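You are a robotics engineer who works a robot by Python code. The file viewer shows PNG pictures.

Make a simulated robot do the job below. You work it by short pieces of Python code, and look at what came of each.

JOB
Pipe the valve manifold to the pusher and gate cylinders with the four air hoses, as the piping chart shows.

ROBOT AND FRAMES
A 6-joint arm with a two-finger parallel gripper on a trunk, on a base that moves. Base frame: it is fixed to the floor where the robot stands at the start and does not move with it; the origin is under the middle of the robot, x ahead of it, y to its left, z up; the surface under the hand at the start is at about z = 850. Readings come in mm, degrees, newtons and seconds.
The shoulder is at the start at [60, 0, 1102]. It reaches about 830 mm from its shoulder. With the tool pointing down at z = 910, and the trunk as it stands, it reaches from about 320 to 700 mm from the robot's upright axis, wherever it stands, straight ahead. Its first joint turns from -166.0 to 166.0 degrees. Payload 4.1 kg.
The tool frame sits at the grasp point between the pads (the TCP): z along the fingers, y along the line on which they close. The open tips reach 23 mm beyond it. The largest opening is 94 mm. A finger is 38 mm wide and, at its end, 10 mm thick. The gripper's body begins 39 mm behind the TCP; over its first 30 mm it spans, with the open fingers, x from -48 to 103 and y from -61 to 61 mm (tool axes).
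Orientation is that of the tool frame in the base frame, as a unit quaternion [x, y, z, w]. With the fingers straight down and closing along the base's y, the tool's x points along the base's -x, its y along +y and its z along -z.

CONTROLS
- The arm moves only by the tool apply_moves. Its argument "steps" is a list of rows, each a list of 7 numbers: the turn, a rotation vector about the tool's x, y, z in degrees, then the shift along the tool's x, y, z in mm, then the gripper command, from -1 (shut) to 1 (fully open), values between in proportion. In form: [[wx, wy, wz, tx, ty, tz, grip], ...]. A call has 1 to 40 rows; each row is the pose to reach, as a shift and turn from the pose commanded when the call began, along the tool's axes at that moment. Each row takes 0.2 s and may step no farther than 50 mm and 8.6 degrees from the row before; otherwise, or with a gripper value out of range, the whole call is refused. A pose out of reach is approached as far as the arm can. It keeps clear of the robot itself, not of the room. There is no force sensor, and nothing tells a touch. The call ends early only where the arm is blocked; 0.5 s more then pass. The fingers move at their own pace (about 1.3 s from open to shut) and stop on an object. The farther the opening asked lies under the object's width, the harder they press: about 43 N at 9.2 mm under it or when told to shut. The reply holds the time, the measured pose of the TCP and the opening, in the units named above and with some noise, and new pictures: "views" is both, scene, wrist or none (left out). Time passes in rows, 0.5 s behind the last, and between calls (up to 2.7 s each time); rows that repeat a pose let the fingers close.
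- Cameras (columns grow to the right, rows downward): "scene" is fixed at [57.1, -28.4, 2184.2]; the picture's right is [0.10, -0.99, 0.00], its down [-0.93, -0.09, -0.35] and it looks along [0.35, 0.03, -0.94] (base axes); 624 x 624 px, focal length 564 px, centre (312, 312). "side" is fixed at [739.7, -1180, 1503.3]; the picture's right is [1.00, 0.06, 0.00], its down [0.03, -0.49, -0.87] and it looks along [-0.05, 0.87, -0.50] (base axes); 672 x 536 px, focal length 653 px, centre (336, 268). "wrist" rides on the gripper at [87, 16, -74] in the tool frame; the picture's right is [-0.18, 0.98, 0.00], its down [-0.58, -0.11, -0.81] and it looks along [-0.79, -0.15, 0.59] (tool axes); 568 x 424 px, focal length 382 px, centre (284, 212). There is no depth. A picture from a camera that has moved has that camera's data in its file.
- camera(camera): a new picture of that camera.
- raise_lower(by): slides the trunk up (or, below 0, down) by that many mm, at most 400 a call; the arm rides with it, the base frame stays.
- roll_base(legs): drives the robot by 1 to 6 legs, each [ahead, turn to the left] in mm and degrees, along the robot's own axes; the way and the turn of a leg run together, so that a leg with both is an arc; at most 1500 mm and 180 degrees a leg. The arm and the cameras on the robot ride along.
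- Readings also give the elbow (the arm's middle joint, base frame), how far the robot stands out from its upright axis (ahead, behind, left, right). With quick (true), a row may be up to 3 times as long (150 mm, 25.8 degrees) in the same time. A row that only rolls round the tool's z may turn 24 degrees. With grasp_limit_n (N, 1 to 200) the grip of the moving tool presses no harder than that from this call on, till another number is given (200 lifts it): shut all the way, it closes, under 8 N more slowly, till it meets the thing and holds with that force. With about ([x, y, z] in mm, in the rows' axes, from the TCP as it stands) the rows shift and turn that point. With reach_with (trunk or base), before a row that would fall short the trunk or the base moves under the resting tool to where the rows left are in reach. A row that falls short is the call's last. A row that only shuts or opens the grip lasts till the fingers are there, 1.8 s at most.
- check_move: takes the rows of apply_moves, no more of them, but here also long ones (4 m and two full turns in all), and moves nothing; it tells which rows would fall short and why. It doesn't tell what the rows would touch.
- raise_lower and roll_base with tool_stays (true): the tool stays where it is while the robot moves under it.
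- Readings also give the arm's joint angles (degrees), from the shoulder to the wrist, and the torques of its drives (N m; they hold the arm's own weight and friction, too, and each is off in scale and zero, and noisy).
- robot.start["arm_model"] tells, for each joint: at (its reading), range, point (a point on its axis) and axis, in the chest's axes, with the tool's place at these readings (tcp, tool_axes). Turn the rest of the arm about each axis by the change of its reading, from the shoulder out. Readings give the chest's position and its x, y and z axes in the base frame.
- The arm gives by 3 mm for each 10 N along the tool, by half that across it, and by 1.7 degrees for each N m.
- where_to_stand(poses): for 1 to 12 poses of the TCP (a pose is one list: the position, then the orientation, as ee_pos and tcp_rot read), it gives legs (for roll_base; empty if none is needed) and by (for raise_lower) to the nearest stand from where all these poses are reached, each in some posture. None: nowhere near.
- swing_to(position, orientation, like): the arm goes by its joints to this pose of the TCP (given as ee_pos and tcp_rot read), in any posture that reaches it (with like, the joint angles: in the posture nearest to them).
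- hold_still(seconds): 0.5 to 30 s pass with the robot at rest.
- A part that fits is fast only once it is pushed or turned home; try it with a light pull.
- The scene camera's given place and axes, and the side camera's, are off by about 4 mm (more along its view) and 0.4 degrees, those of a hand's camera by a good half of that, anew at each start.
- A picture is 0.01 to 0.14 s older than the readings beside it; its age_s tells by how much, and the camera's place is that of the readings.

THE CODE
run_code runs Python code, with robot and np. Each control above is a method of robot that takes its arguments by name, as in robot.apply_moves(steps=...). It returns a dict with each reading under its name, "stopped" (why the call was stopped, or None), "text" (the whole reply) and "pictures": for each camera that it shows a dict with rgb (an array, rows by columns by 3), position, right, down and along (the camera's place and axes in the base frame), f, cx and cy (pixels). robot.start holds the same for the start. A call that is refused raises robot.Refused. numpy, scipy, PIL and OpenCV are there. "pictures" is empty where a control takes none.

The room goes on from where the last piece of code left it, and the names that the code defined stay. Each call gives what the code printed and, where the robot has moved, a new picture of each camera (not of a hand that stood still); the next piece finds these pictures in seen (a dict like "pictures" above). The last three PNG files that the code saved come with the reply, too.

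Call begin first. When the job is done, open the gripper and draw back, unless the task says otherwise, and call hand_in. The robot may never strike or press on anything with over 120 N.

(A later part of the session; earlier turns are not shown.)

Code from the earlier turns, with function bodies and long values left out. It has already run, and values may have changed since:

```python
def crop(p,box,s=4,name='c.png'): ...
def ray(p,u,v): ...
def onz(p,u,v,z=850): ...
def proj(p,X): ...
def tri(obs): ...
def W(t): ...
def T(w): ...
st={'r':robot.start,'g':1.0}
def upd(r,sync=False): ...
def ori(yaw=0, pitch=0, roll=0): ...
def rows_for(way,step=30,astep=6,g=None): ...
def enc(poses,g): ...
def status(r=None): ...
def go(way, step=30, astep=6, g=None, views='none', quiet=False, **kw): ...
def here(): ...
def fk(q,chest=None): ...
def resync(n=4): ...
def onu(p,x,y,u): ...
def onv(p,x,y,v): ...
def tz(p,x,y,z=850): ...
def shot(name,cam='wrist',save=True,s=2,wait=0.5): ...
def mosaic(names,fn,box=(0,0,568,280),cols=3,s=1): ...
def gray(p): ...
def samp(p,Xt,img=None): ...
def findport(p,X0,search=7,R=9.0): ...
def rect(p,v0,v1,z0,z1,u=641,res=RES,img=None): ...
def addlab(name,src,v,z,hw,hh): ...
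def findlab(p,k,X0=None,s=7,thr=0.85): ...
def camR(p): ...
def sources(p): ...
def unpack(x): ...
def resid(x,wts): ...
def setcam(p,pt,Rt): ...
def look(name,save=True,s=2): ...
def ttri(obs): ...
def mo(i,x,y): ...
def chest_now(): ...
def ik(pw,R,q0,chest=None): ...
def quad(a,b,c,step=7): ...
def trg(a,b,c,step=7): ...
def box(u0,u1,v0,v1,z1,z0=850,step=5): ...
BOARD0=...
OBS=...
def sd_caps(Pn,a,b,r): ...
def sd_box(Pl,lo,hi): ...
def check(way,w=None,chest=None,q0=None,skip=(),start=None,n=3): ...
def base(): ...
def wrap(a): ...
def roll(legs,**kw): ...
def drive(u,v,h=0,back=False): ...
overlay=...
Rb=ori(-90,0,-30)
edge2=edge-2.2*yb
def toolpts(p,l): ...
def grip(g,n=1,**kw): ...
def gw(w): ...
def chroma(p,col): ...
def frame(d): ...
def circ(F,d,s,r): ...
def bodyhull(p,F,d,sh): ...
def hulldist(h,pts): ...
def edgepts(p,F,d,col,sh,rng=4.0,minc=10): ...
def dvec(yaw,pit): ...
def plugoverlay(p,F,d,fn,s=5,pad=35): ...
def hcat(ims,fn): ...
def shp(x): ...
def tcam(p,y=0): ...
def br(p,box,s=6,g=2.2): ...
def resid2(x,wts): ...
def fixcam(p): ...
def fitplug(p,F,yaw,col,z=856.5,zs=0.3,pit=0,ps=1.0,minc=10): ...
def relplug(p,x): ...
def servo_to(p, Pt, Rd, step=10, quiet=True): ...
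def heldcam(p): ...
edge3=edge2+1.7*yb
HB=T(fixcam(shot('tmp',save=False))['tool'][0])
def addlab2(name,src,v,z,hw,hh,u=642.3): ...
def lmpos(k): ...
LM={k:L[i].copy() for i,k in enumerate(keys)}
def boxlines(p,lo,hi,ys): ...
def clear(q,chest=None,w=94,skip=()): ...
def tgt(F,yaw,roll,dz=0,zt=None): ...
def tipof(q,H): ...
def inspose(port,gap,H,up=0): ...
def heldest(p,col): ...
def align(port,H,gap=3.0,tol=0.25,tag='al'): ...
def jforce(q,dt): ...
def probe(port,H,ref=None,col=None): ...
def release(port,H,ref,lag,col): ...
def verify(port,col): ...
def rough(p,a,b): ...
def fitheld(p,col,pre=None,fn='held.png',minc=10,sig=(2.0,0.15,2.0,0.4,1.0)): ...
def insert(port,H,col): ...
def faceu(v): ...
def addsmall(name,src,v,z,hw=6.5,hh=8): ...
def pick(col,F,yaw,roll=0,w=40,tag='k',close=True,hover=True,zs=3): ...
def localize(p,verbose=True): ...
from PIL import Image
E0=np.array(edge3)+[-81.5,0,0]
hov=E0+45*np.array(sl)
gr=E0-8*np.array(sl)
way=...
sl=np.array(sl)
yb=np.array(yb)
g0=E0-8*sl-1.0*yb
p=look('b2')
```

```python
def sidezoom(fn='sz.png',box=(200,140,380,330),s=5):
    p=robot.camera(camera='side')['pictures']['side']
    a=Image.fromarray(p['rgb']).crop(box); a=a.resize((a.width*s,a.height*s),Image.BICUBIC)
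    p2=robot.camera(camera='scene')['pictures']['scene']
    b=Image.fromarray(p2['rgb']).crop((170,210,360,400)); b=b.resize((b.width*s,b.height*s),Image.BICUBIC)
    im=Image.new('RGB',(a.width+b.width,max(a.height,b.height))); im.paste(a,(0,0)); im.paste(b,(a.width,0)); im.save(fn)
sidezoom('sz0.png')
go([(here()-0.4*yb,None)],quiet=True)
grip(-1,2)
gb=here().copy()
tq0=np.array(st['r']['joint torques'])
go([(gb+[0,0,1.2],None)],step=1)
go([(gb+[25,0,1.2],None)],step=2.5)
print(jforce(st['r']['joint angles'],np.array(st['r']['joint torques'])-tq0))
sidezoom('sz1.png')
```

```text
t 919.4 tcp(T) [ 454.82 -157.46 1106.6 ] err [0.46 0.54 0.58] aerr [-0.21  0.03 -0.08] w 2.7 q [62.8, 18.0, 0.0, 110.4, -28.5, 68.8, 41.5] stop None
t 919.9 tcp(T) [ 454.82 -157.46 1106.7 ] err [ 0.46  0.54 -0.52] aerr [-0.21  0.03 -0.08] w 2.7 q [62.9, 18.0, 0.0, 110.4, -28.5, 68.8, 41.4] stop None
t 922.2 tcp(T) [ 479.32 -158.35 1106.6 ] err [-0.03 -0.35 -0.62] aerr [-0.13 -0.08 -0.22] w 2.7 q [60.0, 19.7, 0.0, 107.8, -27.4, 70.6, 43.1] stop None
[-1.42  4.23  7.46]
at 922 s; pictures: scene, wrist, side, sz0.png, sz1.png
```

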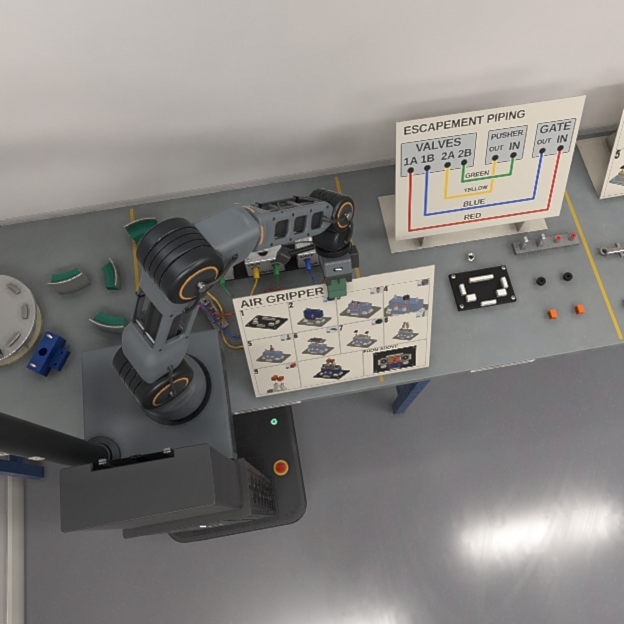

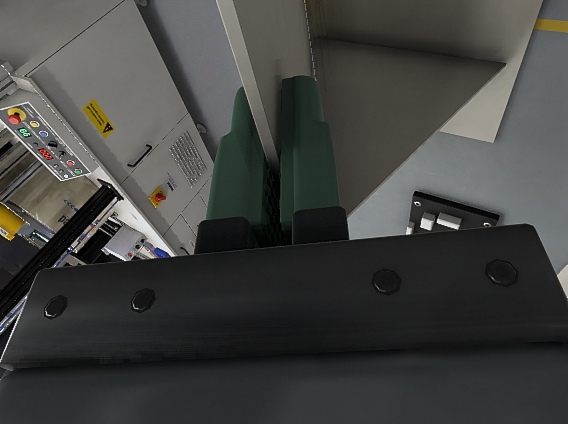

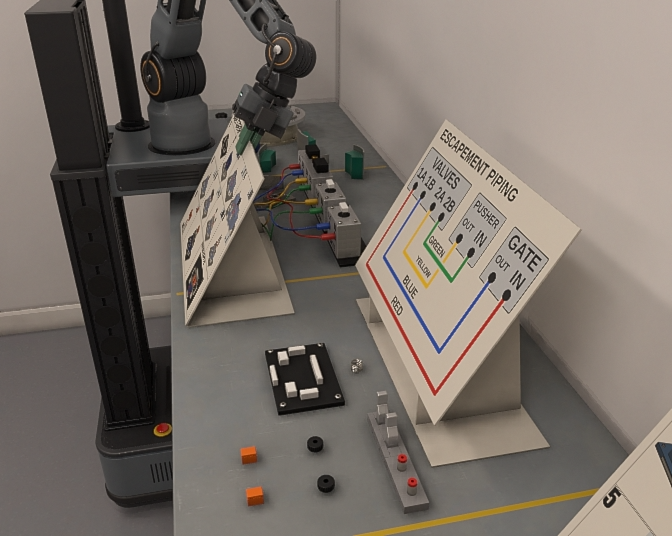

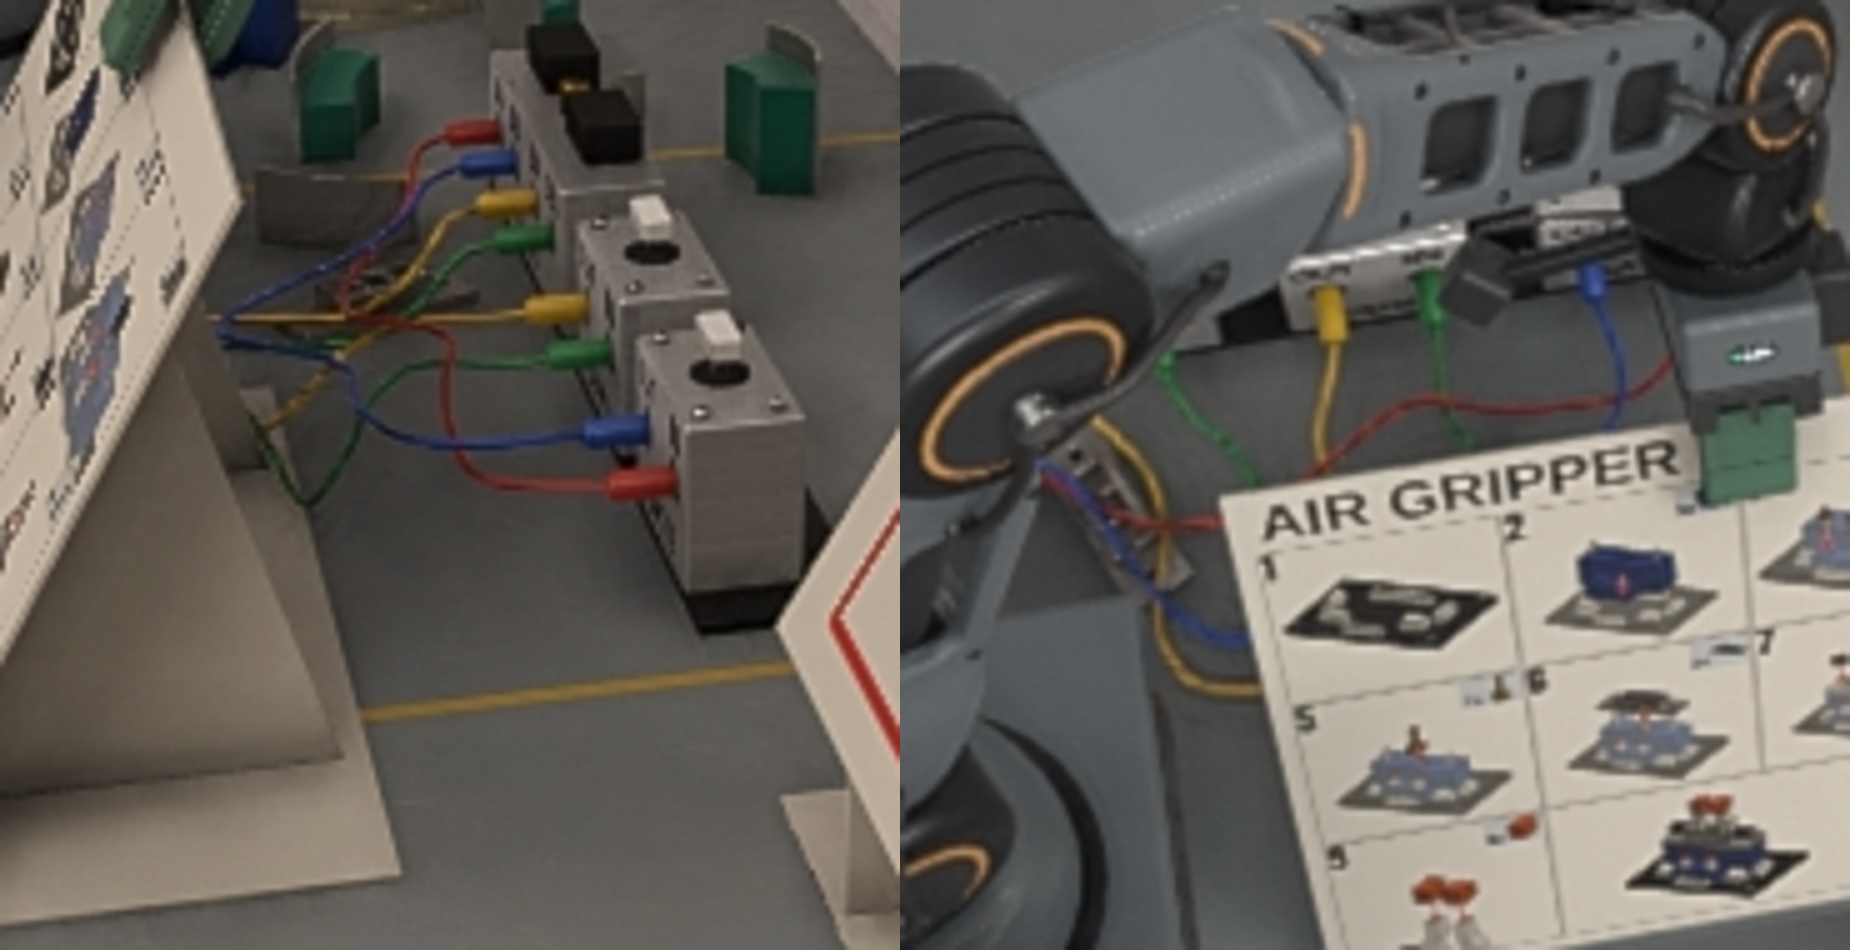

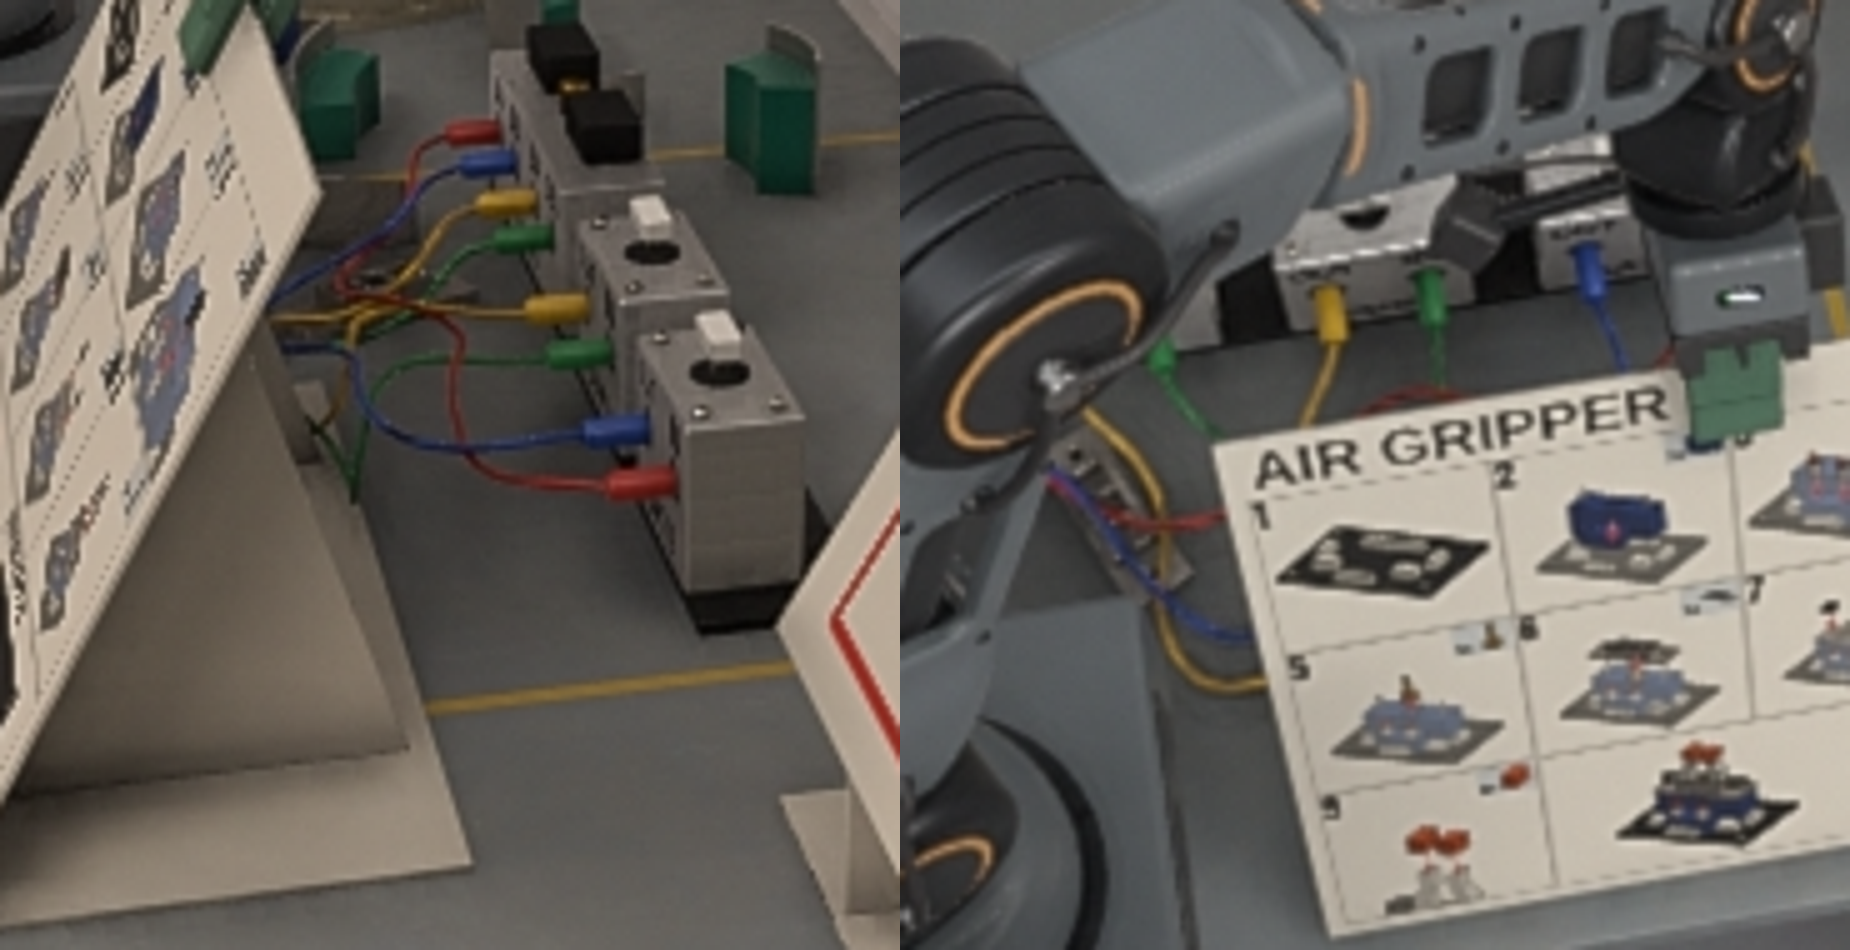

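```python
for i,du in enumerate((45,62)):
    go([(gb+[du,0,1.2],None)],step=2.5)
    print(jforce(st['r']['joint angles'],np.array(st['r']['joint torques'])-tq0))
    sidezoom('sz%d.png'%(i+2))
```

```text
t 924.1 tcp(T) [ 500.36 -158.25 1107.4 ] err [ 1.01 -0.25  0.18] aerr [-0.22 -0.01 -0.23] w 2.7 q [57.7, 21.2, 0.0, 105.4, -26.3, 72.1, 44.4] stop None
[-0.5   3.89  6.83]
t 926.0 tcp(T) [ 516.87 -158.72 1106.  ] err [ 0.52 -0.72 -1.22] aerr [-0.19 -0.17 -0.19] w 2.7 q [55.8, 22.8, 0.0, 103.0, -25.6, 73.5, 45.4] stop None
[-2.96  6.81 10.12]
at 926 s; pictures: scene, wrist, side, sz2.png, sz3.png
```

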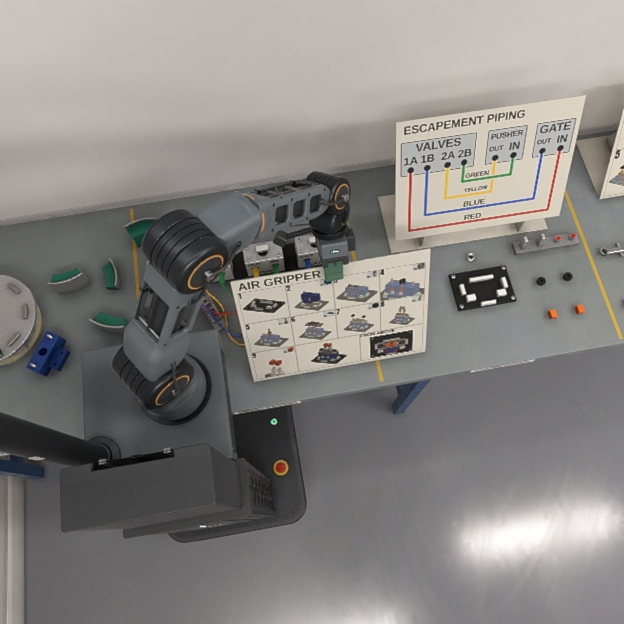

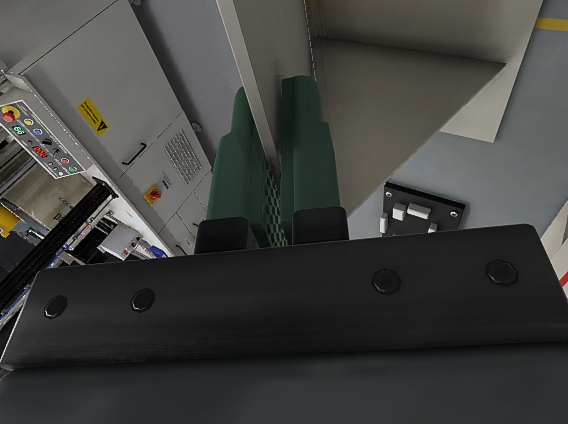

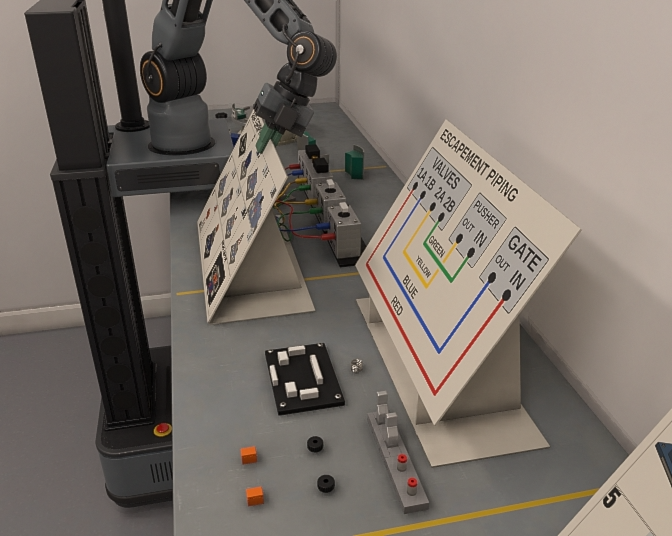

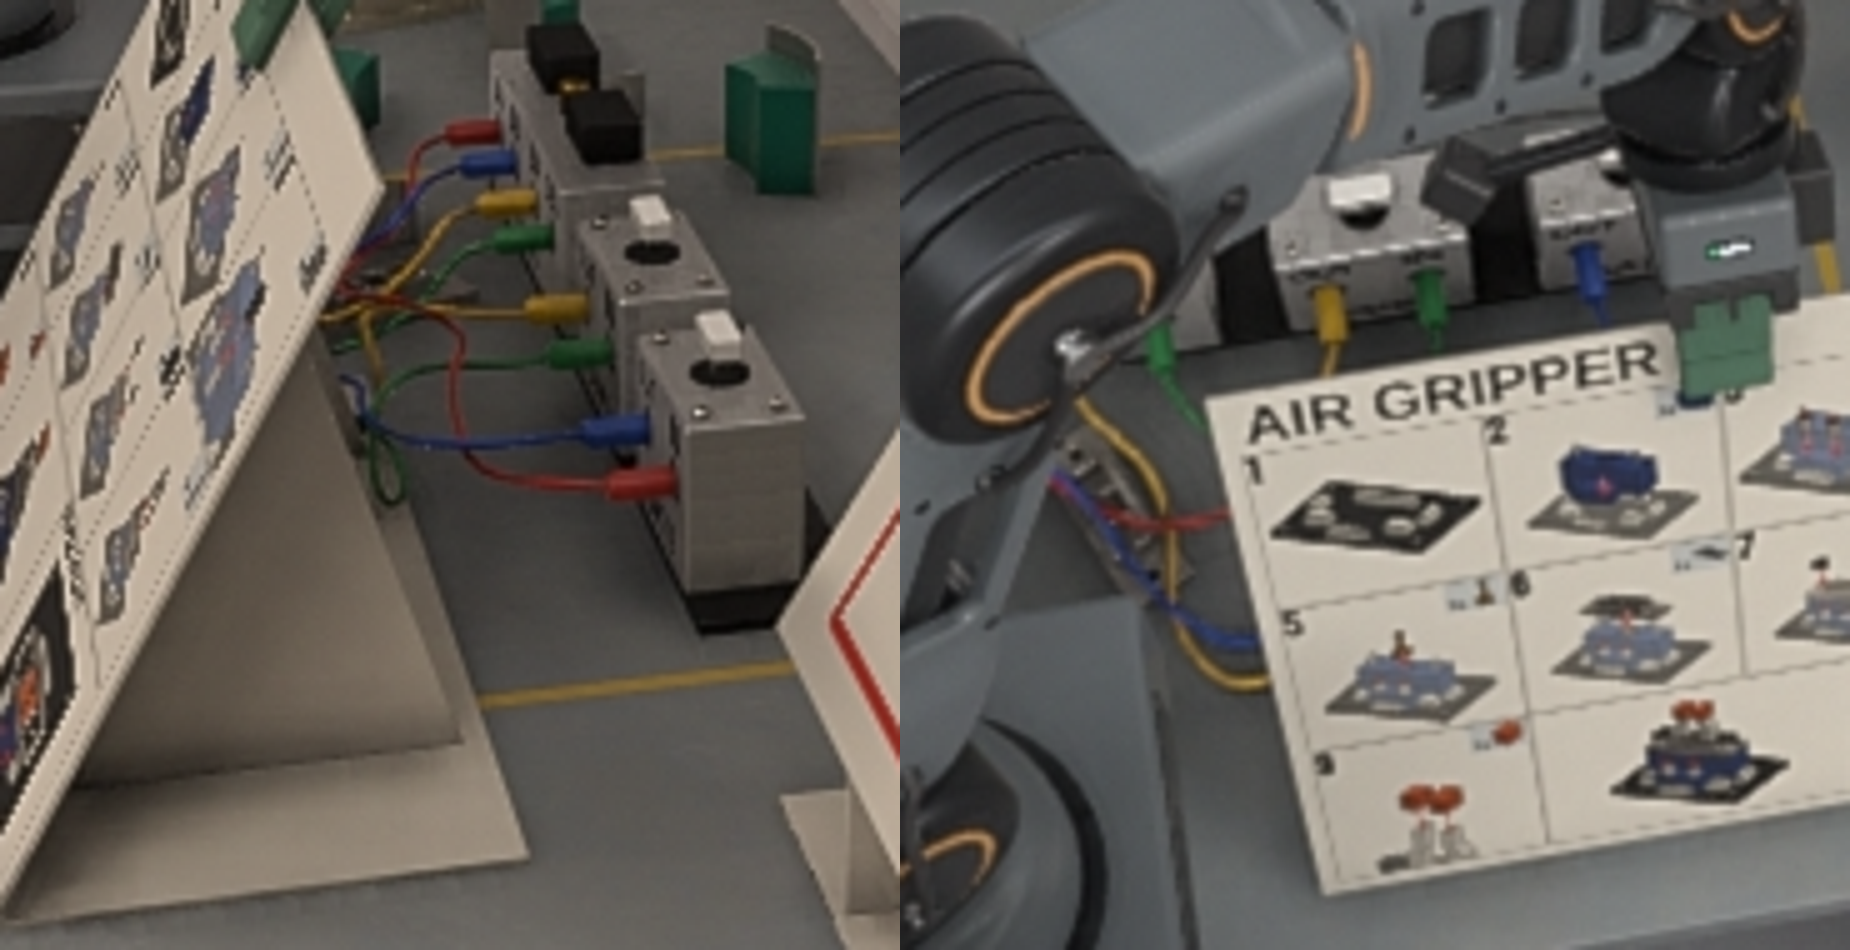

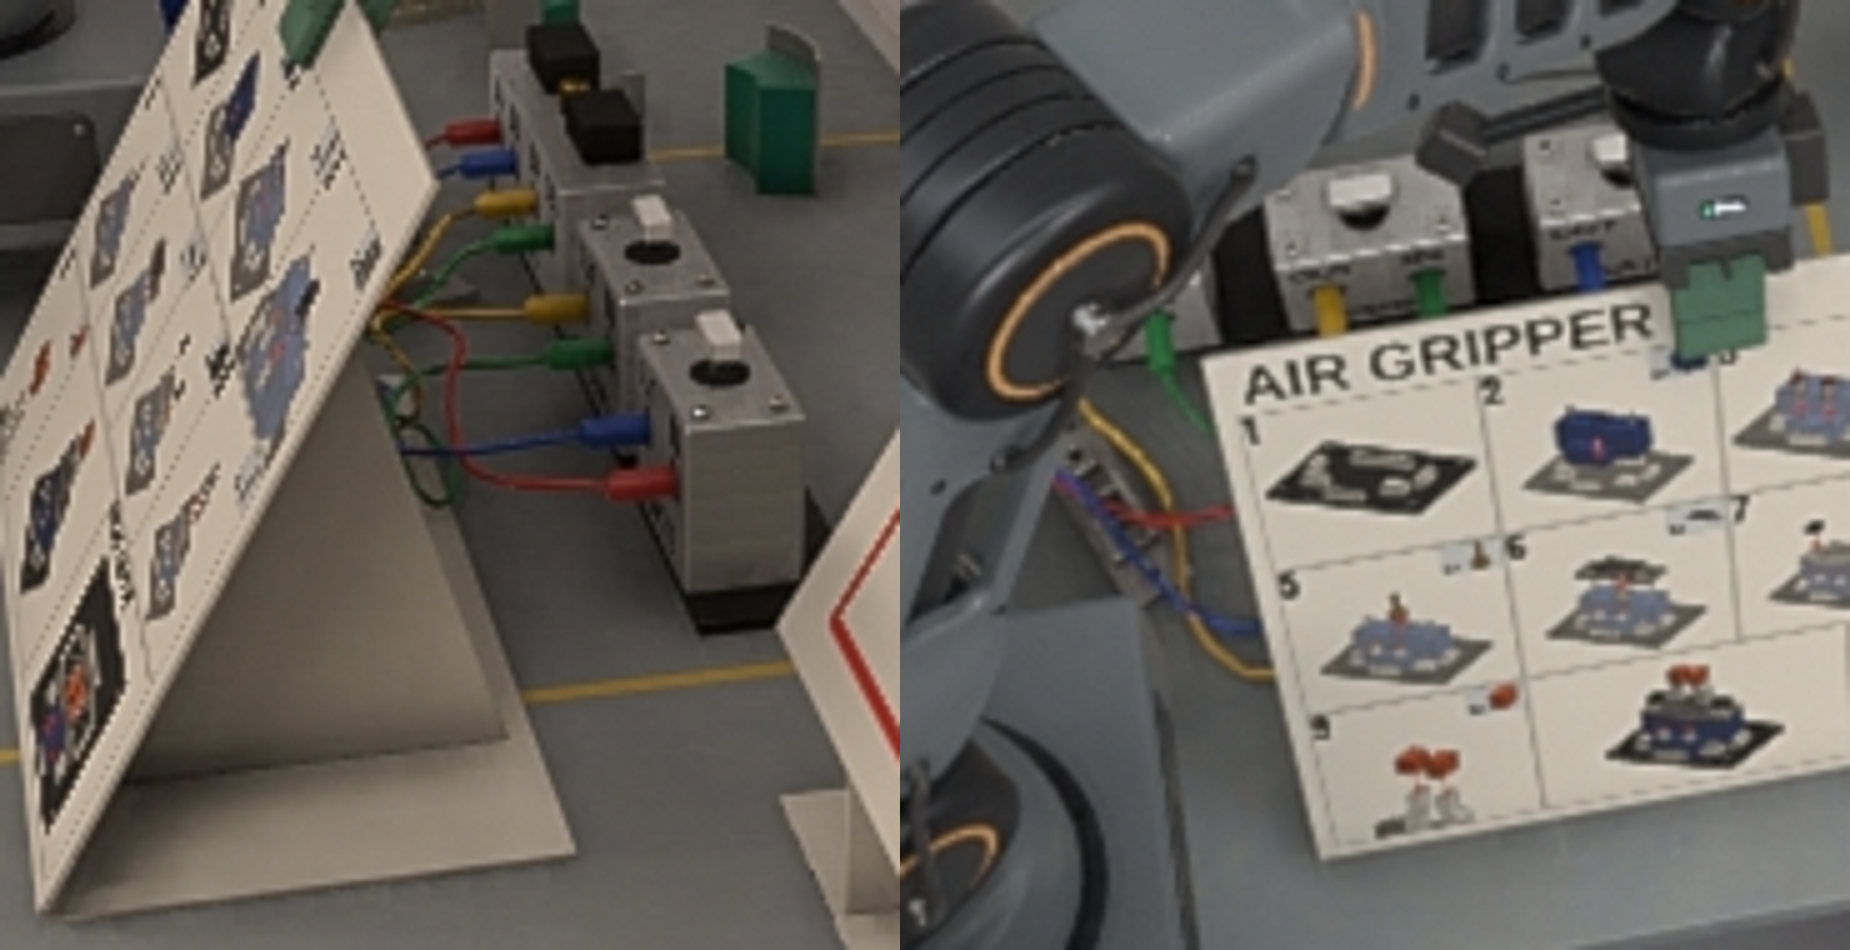

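```python
go([(gb+[62,0,0.6],None)],step=1)
grip(gw(16));grip(gw(60))
go([(here()+75*sl,None)],step=12)
OBS['board']=BOARD0+[-19.5,0,1]
p=look('b3')
sidezoom('sz4.png')
```

```text
t 926.3 tcp(T) [ 515.97 -158.98 1107.  ] err [-0.39 -0.98  0.38] aerr [-0.22 -0.01 -0.23] w 2.7 q [55.8, 22.7, 0.0, 103.1, -25.5, 73.4, 45.4] stop None
t 927.1 tcp(T) [ 515.94 -159.07 1107.  ] err [-0.41 -1.07  0.38] aerr [-0.22 -0.01 -0.23] w 15.8 q [55.8, 22.8, 0.0, 103.1, -25.5, 73.4, 45.4] stop None
t 928.3 tcp(T) [ 515.91 -159.17 1106.8 ] err [-0.44 -1.17  0.18] aerr [-0.22 -0.01 -0.23] w 60.1 q [55.8, 22.8, 0.0, 103.1, -25.5, 73.4, 45.4] stop None
t 930.1 tcp(T) [ 554.58 -156.74 1171.1 ] err [ 0.73  1.26 -0.47] aerr [-0.19 -0.17 -0.19] w 60.1 q [52.0, 21.4, 0.0, 93.1, -23.3, 85.2, 43.6] stop None
at 931 s; pictures: scene, wrist, side, b3.png, sz4.png
```

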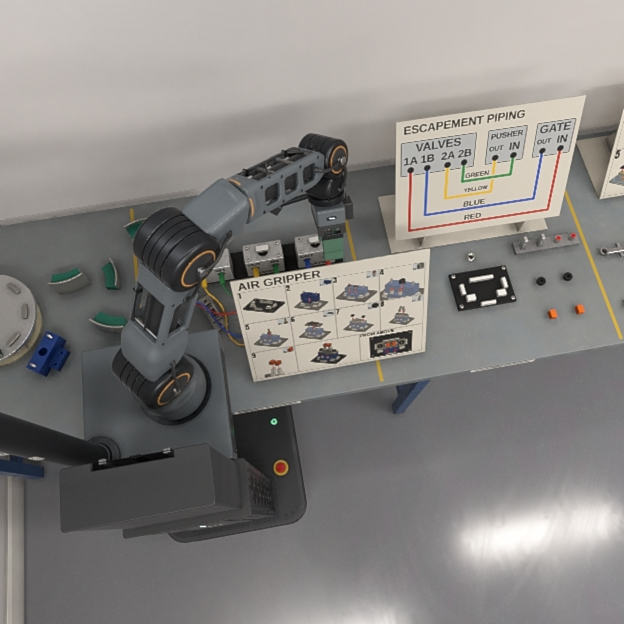

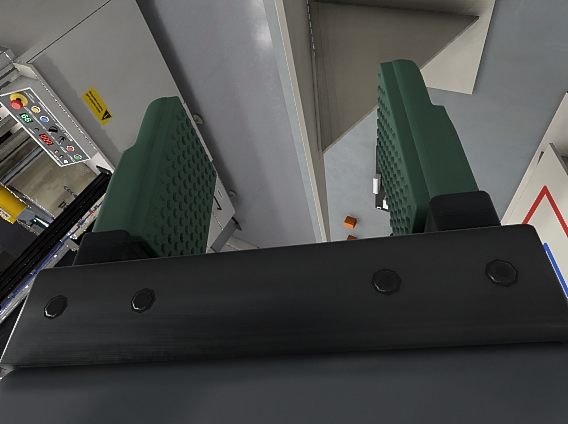

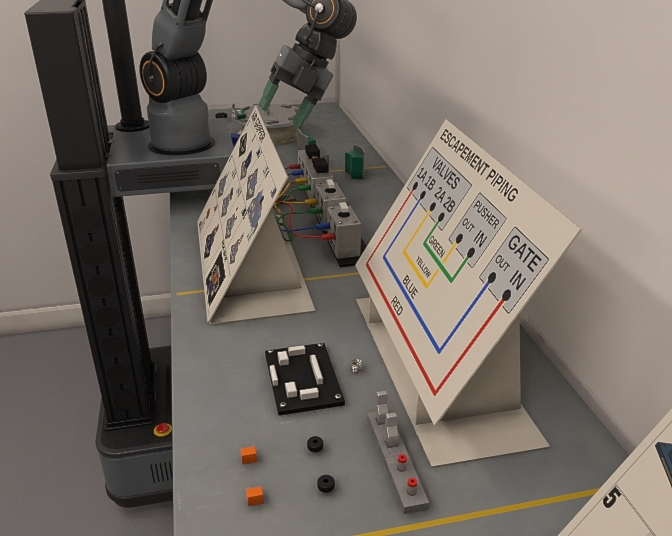

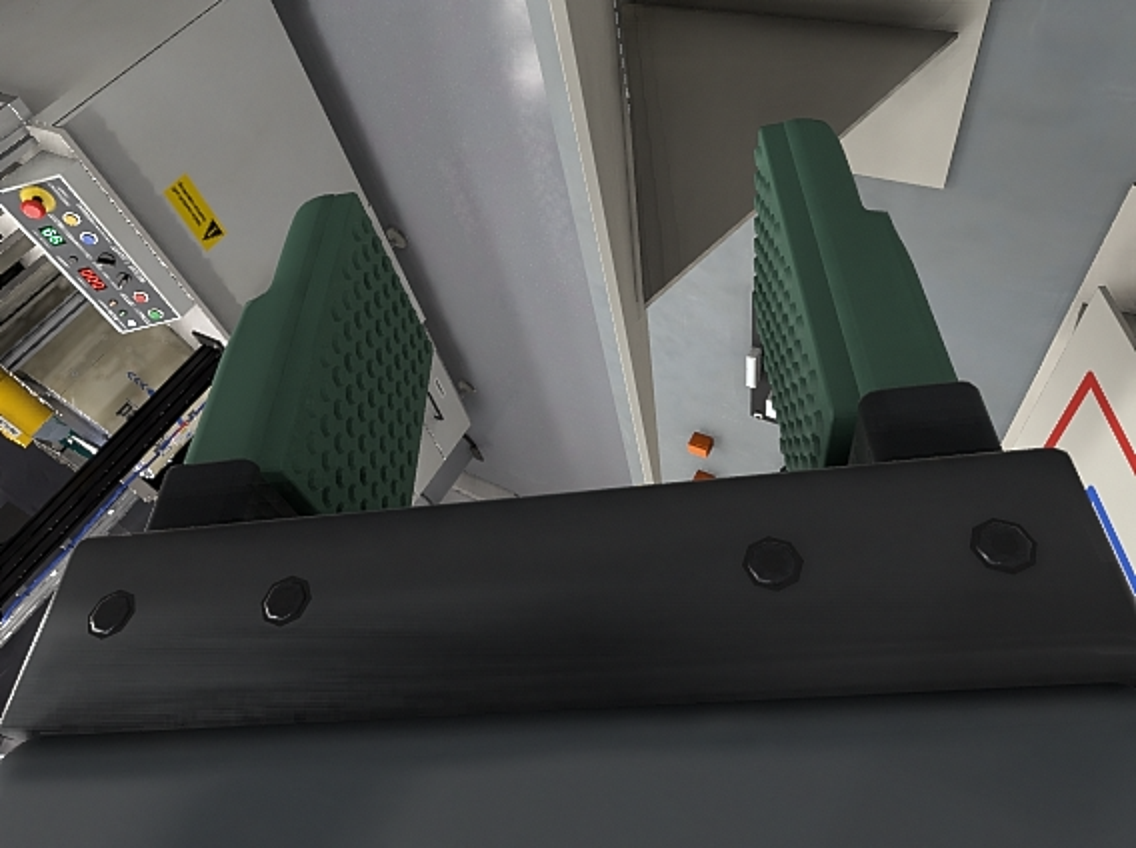

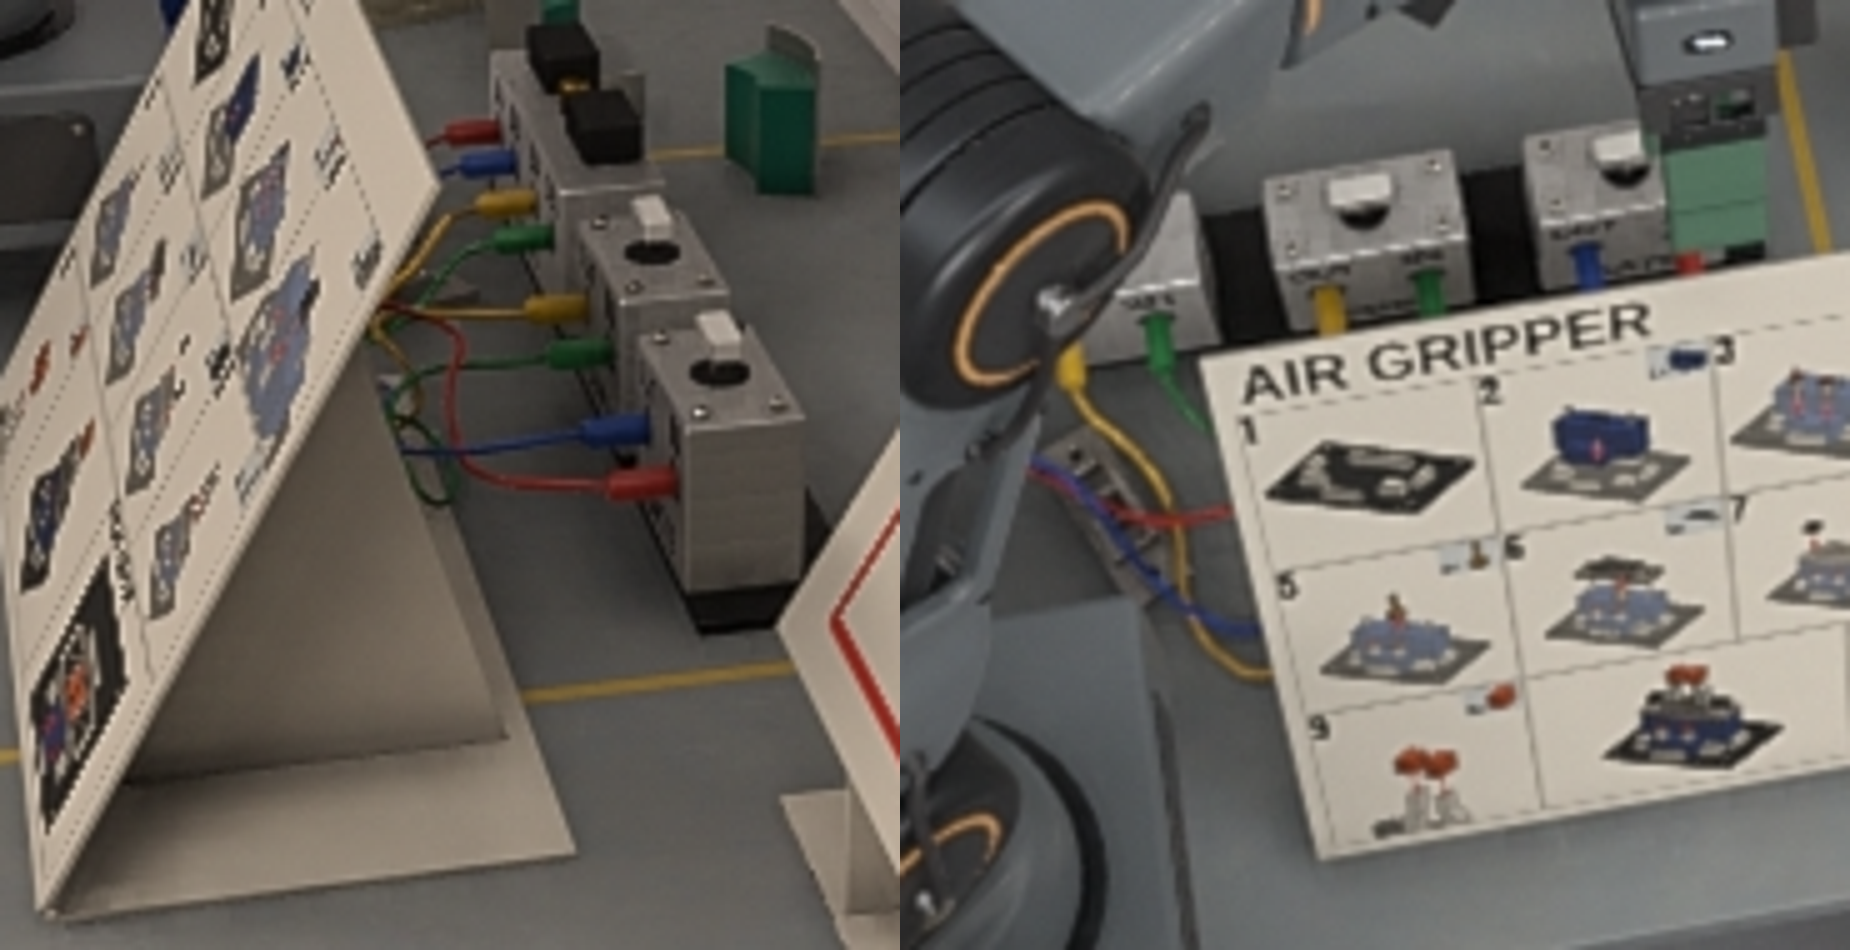

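```python
way=[((620,-140,1210),ori(-60,0,-10)),((680,-110,1190),ori(0,0)),((660,-110,1130),ori(60,0)),((628,-150,1050),ori(90,0))]
c=check(way,w=94,n=4)
if c[0]>20 and c[1]<1:
    go(way,step=25,astep=7,g=1)
    p=look('f1');q=localize(p)
    for port,col in (('GO','blue'),('PI','green'),('PO','yellow')):
        x,n,e=fitplug(q,LM[port],0,col,z=LM[port][2],zs=0.3,ps=3);print(port,x[:3]-LM[port],x[3:],n,round(e,2))
```

```text
ik err 0.0 dq 9 q [  53.   27.    0.  103.   -0.   50. -143.] [(43, 'board', 'body', [628.0, -150.0, 1050.0]), (69, 'rail', 'fing', [628.0, -150.0, 1050.0]), (129, 'chart', 'cam', [628.0, -150.0, 1050.0]), (184, 'wall', 'wrist', [680.0, -110.0, 1190.0])]
t 936.7 tcp(T) [ 629.22 -149.32 1049.7 ] err [ 1.22  0.68 -0.3 ] aerr [ 0.02 -0.16 -0.26] w 93.7 q [52.9, 27.3, 0.0, 102.7, 0.2, 50.2, -143.5] stop None
few landmarks []
GO [ 0.83 -0.98 -0.  ] [-0.09  0.14] 82 0.18
PI [ 0.9  -0.08  0.01] [ 0.92 -0.56] 67 0.18
PO [ 0.62  0.12 -0.02] [-0.62  0.59] 58 0.19
at 937 s; pictures: scene, wrist, side, f1.png
```

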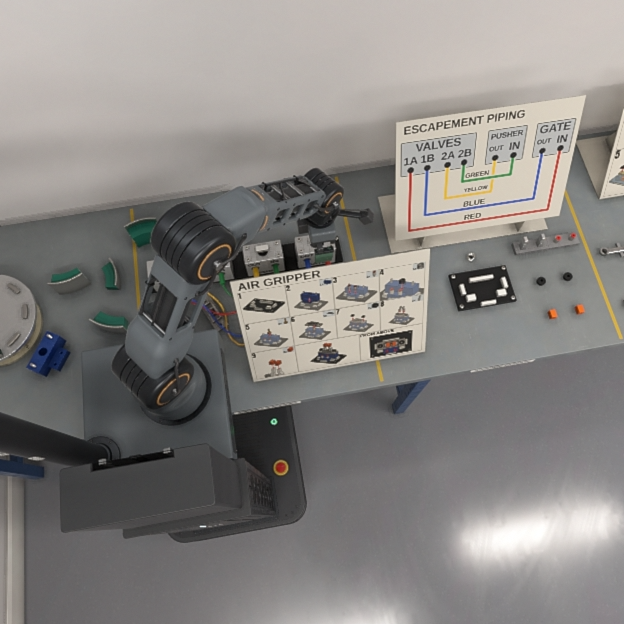

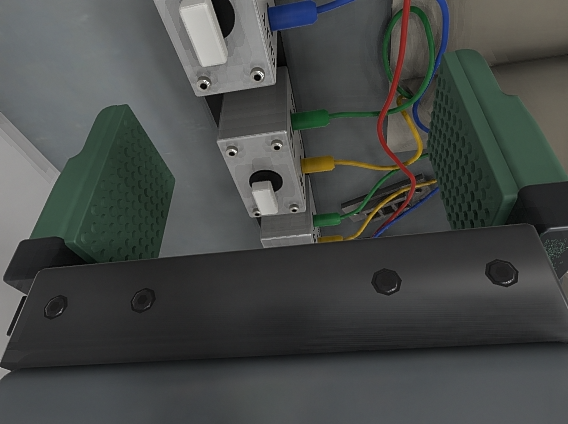

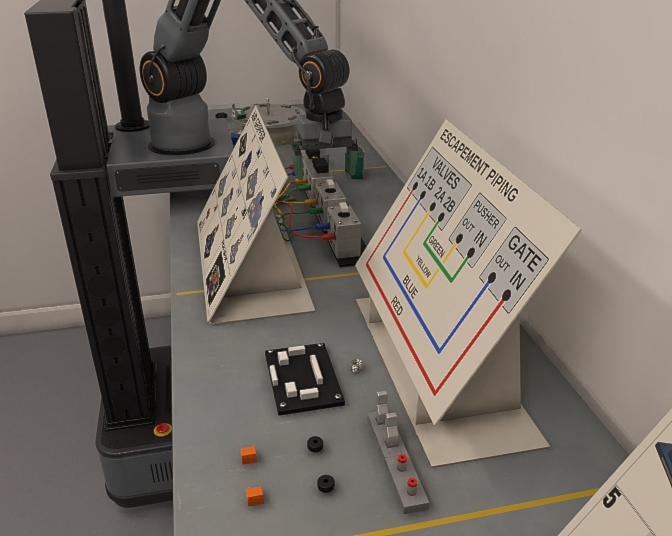

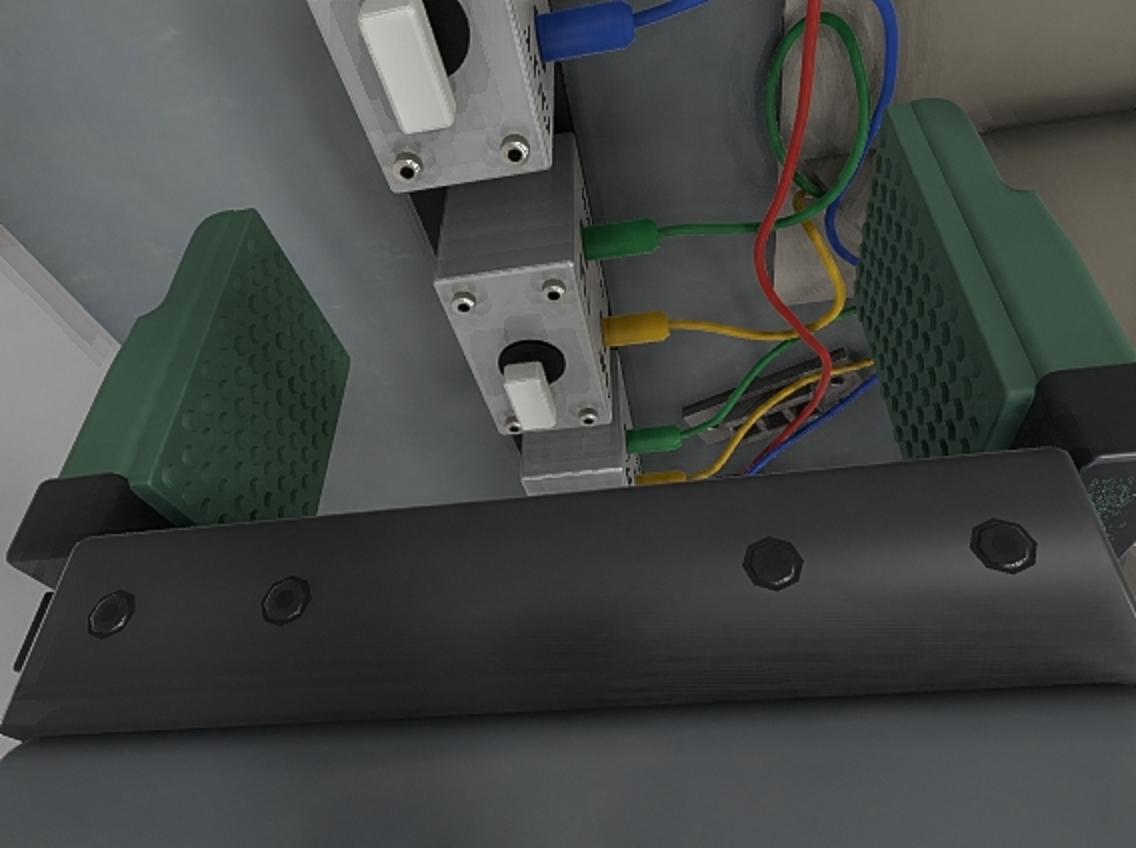

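```python
for nm,w_,ports in (('f2',[((628,-215,1050),ori(90,0))],(('GI','red'),('GO','blue'))),('f3',[((628,50,1050),ori(90,0))],(('2B','green'),('2A','yellow'),('1B','blue'),('1A','red')))):
    c=check(w_,w=94)
    if c[0]>20 and c[1]<1:
        go(w_,step=25); p=look(nm)
        for port,col in ports:
            try:
                x,n,e=fitplug(p,LM[port],0,col,z=LM[port][2],zs=0.3,ps=3);print(port,x[:3]-LM[port],x[3:],n,round(e,2))
            except Exception as ex: print(port,ex)
```

```text
ik err 0.0 dq 5 q [  57.   35.    0.   89.    0.   55. -148.] [(42, 'board', 'body', [628.0, -215.0, 1050.0]), (69, 'rail', 'fing', [628.0, -172.0, 1050.0]), (101, 'chart', 'cam', [628.0, -215.0, 1050.0])]
t 938.3 tcp(T) [ 628.89 -213.93 1050.  ] err [ 0.89  1.07 -0.  ] aerr [-0.05 -0.25 -0.1 ] w 93.7 q [57.1, 35.9, 0.0, 88.5, 0.1, 55.9, -147.5] stop None
GI [ 0.39 -0.85 -0.01] [-0.43  0.62] 84 0.17
GO [ 0.41 -0.66 -0.02] [-0.46  1.1 ] 70 0.18
ik err 0.0 dq 6 q [  31.    7.    0.  133.   -0.   40. -121.] [(43, 'board', 'body', [628.0, -191.0, 1050.0]), (69, 'rail', 'fing', [628.0, -191.0, 1050.0]), (108, 'chart', 'cam', [628.0, -191.0, 1050.0])]
t 941.3 tcp(T) [ 628.18   50.61 1049.9 ] err [ 0.18  0.61 -0.1 ] aerr [-0.07 -0.09 -0.1 ] w 93.7 q [30.7, 6.9, 0.0, 132.9, 0.0, 40.3, -121.0] stop None
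2B [ 0.48 -0.81 -0.01] [-0.49  0.77] 82 0.18
2A [ 0.43 -0.83 -0.03] [-1.   0.9] 71 0.19
1B [ 0.28 -0.63 -0.01] [-0.02  0.1 ] 61 0.18
1A [ 0.26 -0.43 -0.01] [-0.4   0.77] 54 0.2
at 942 s; pictures: scene, wrist, side, f2.png, f3.png
```

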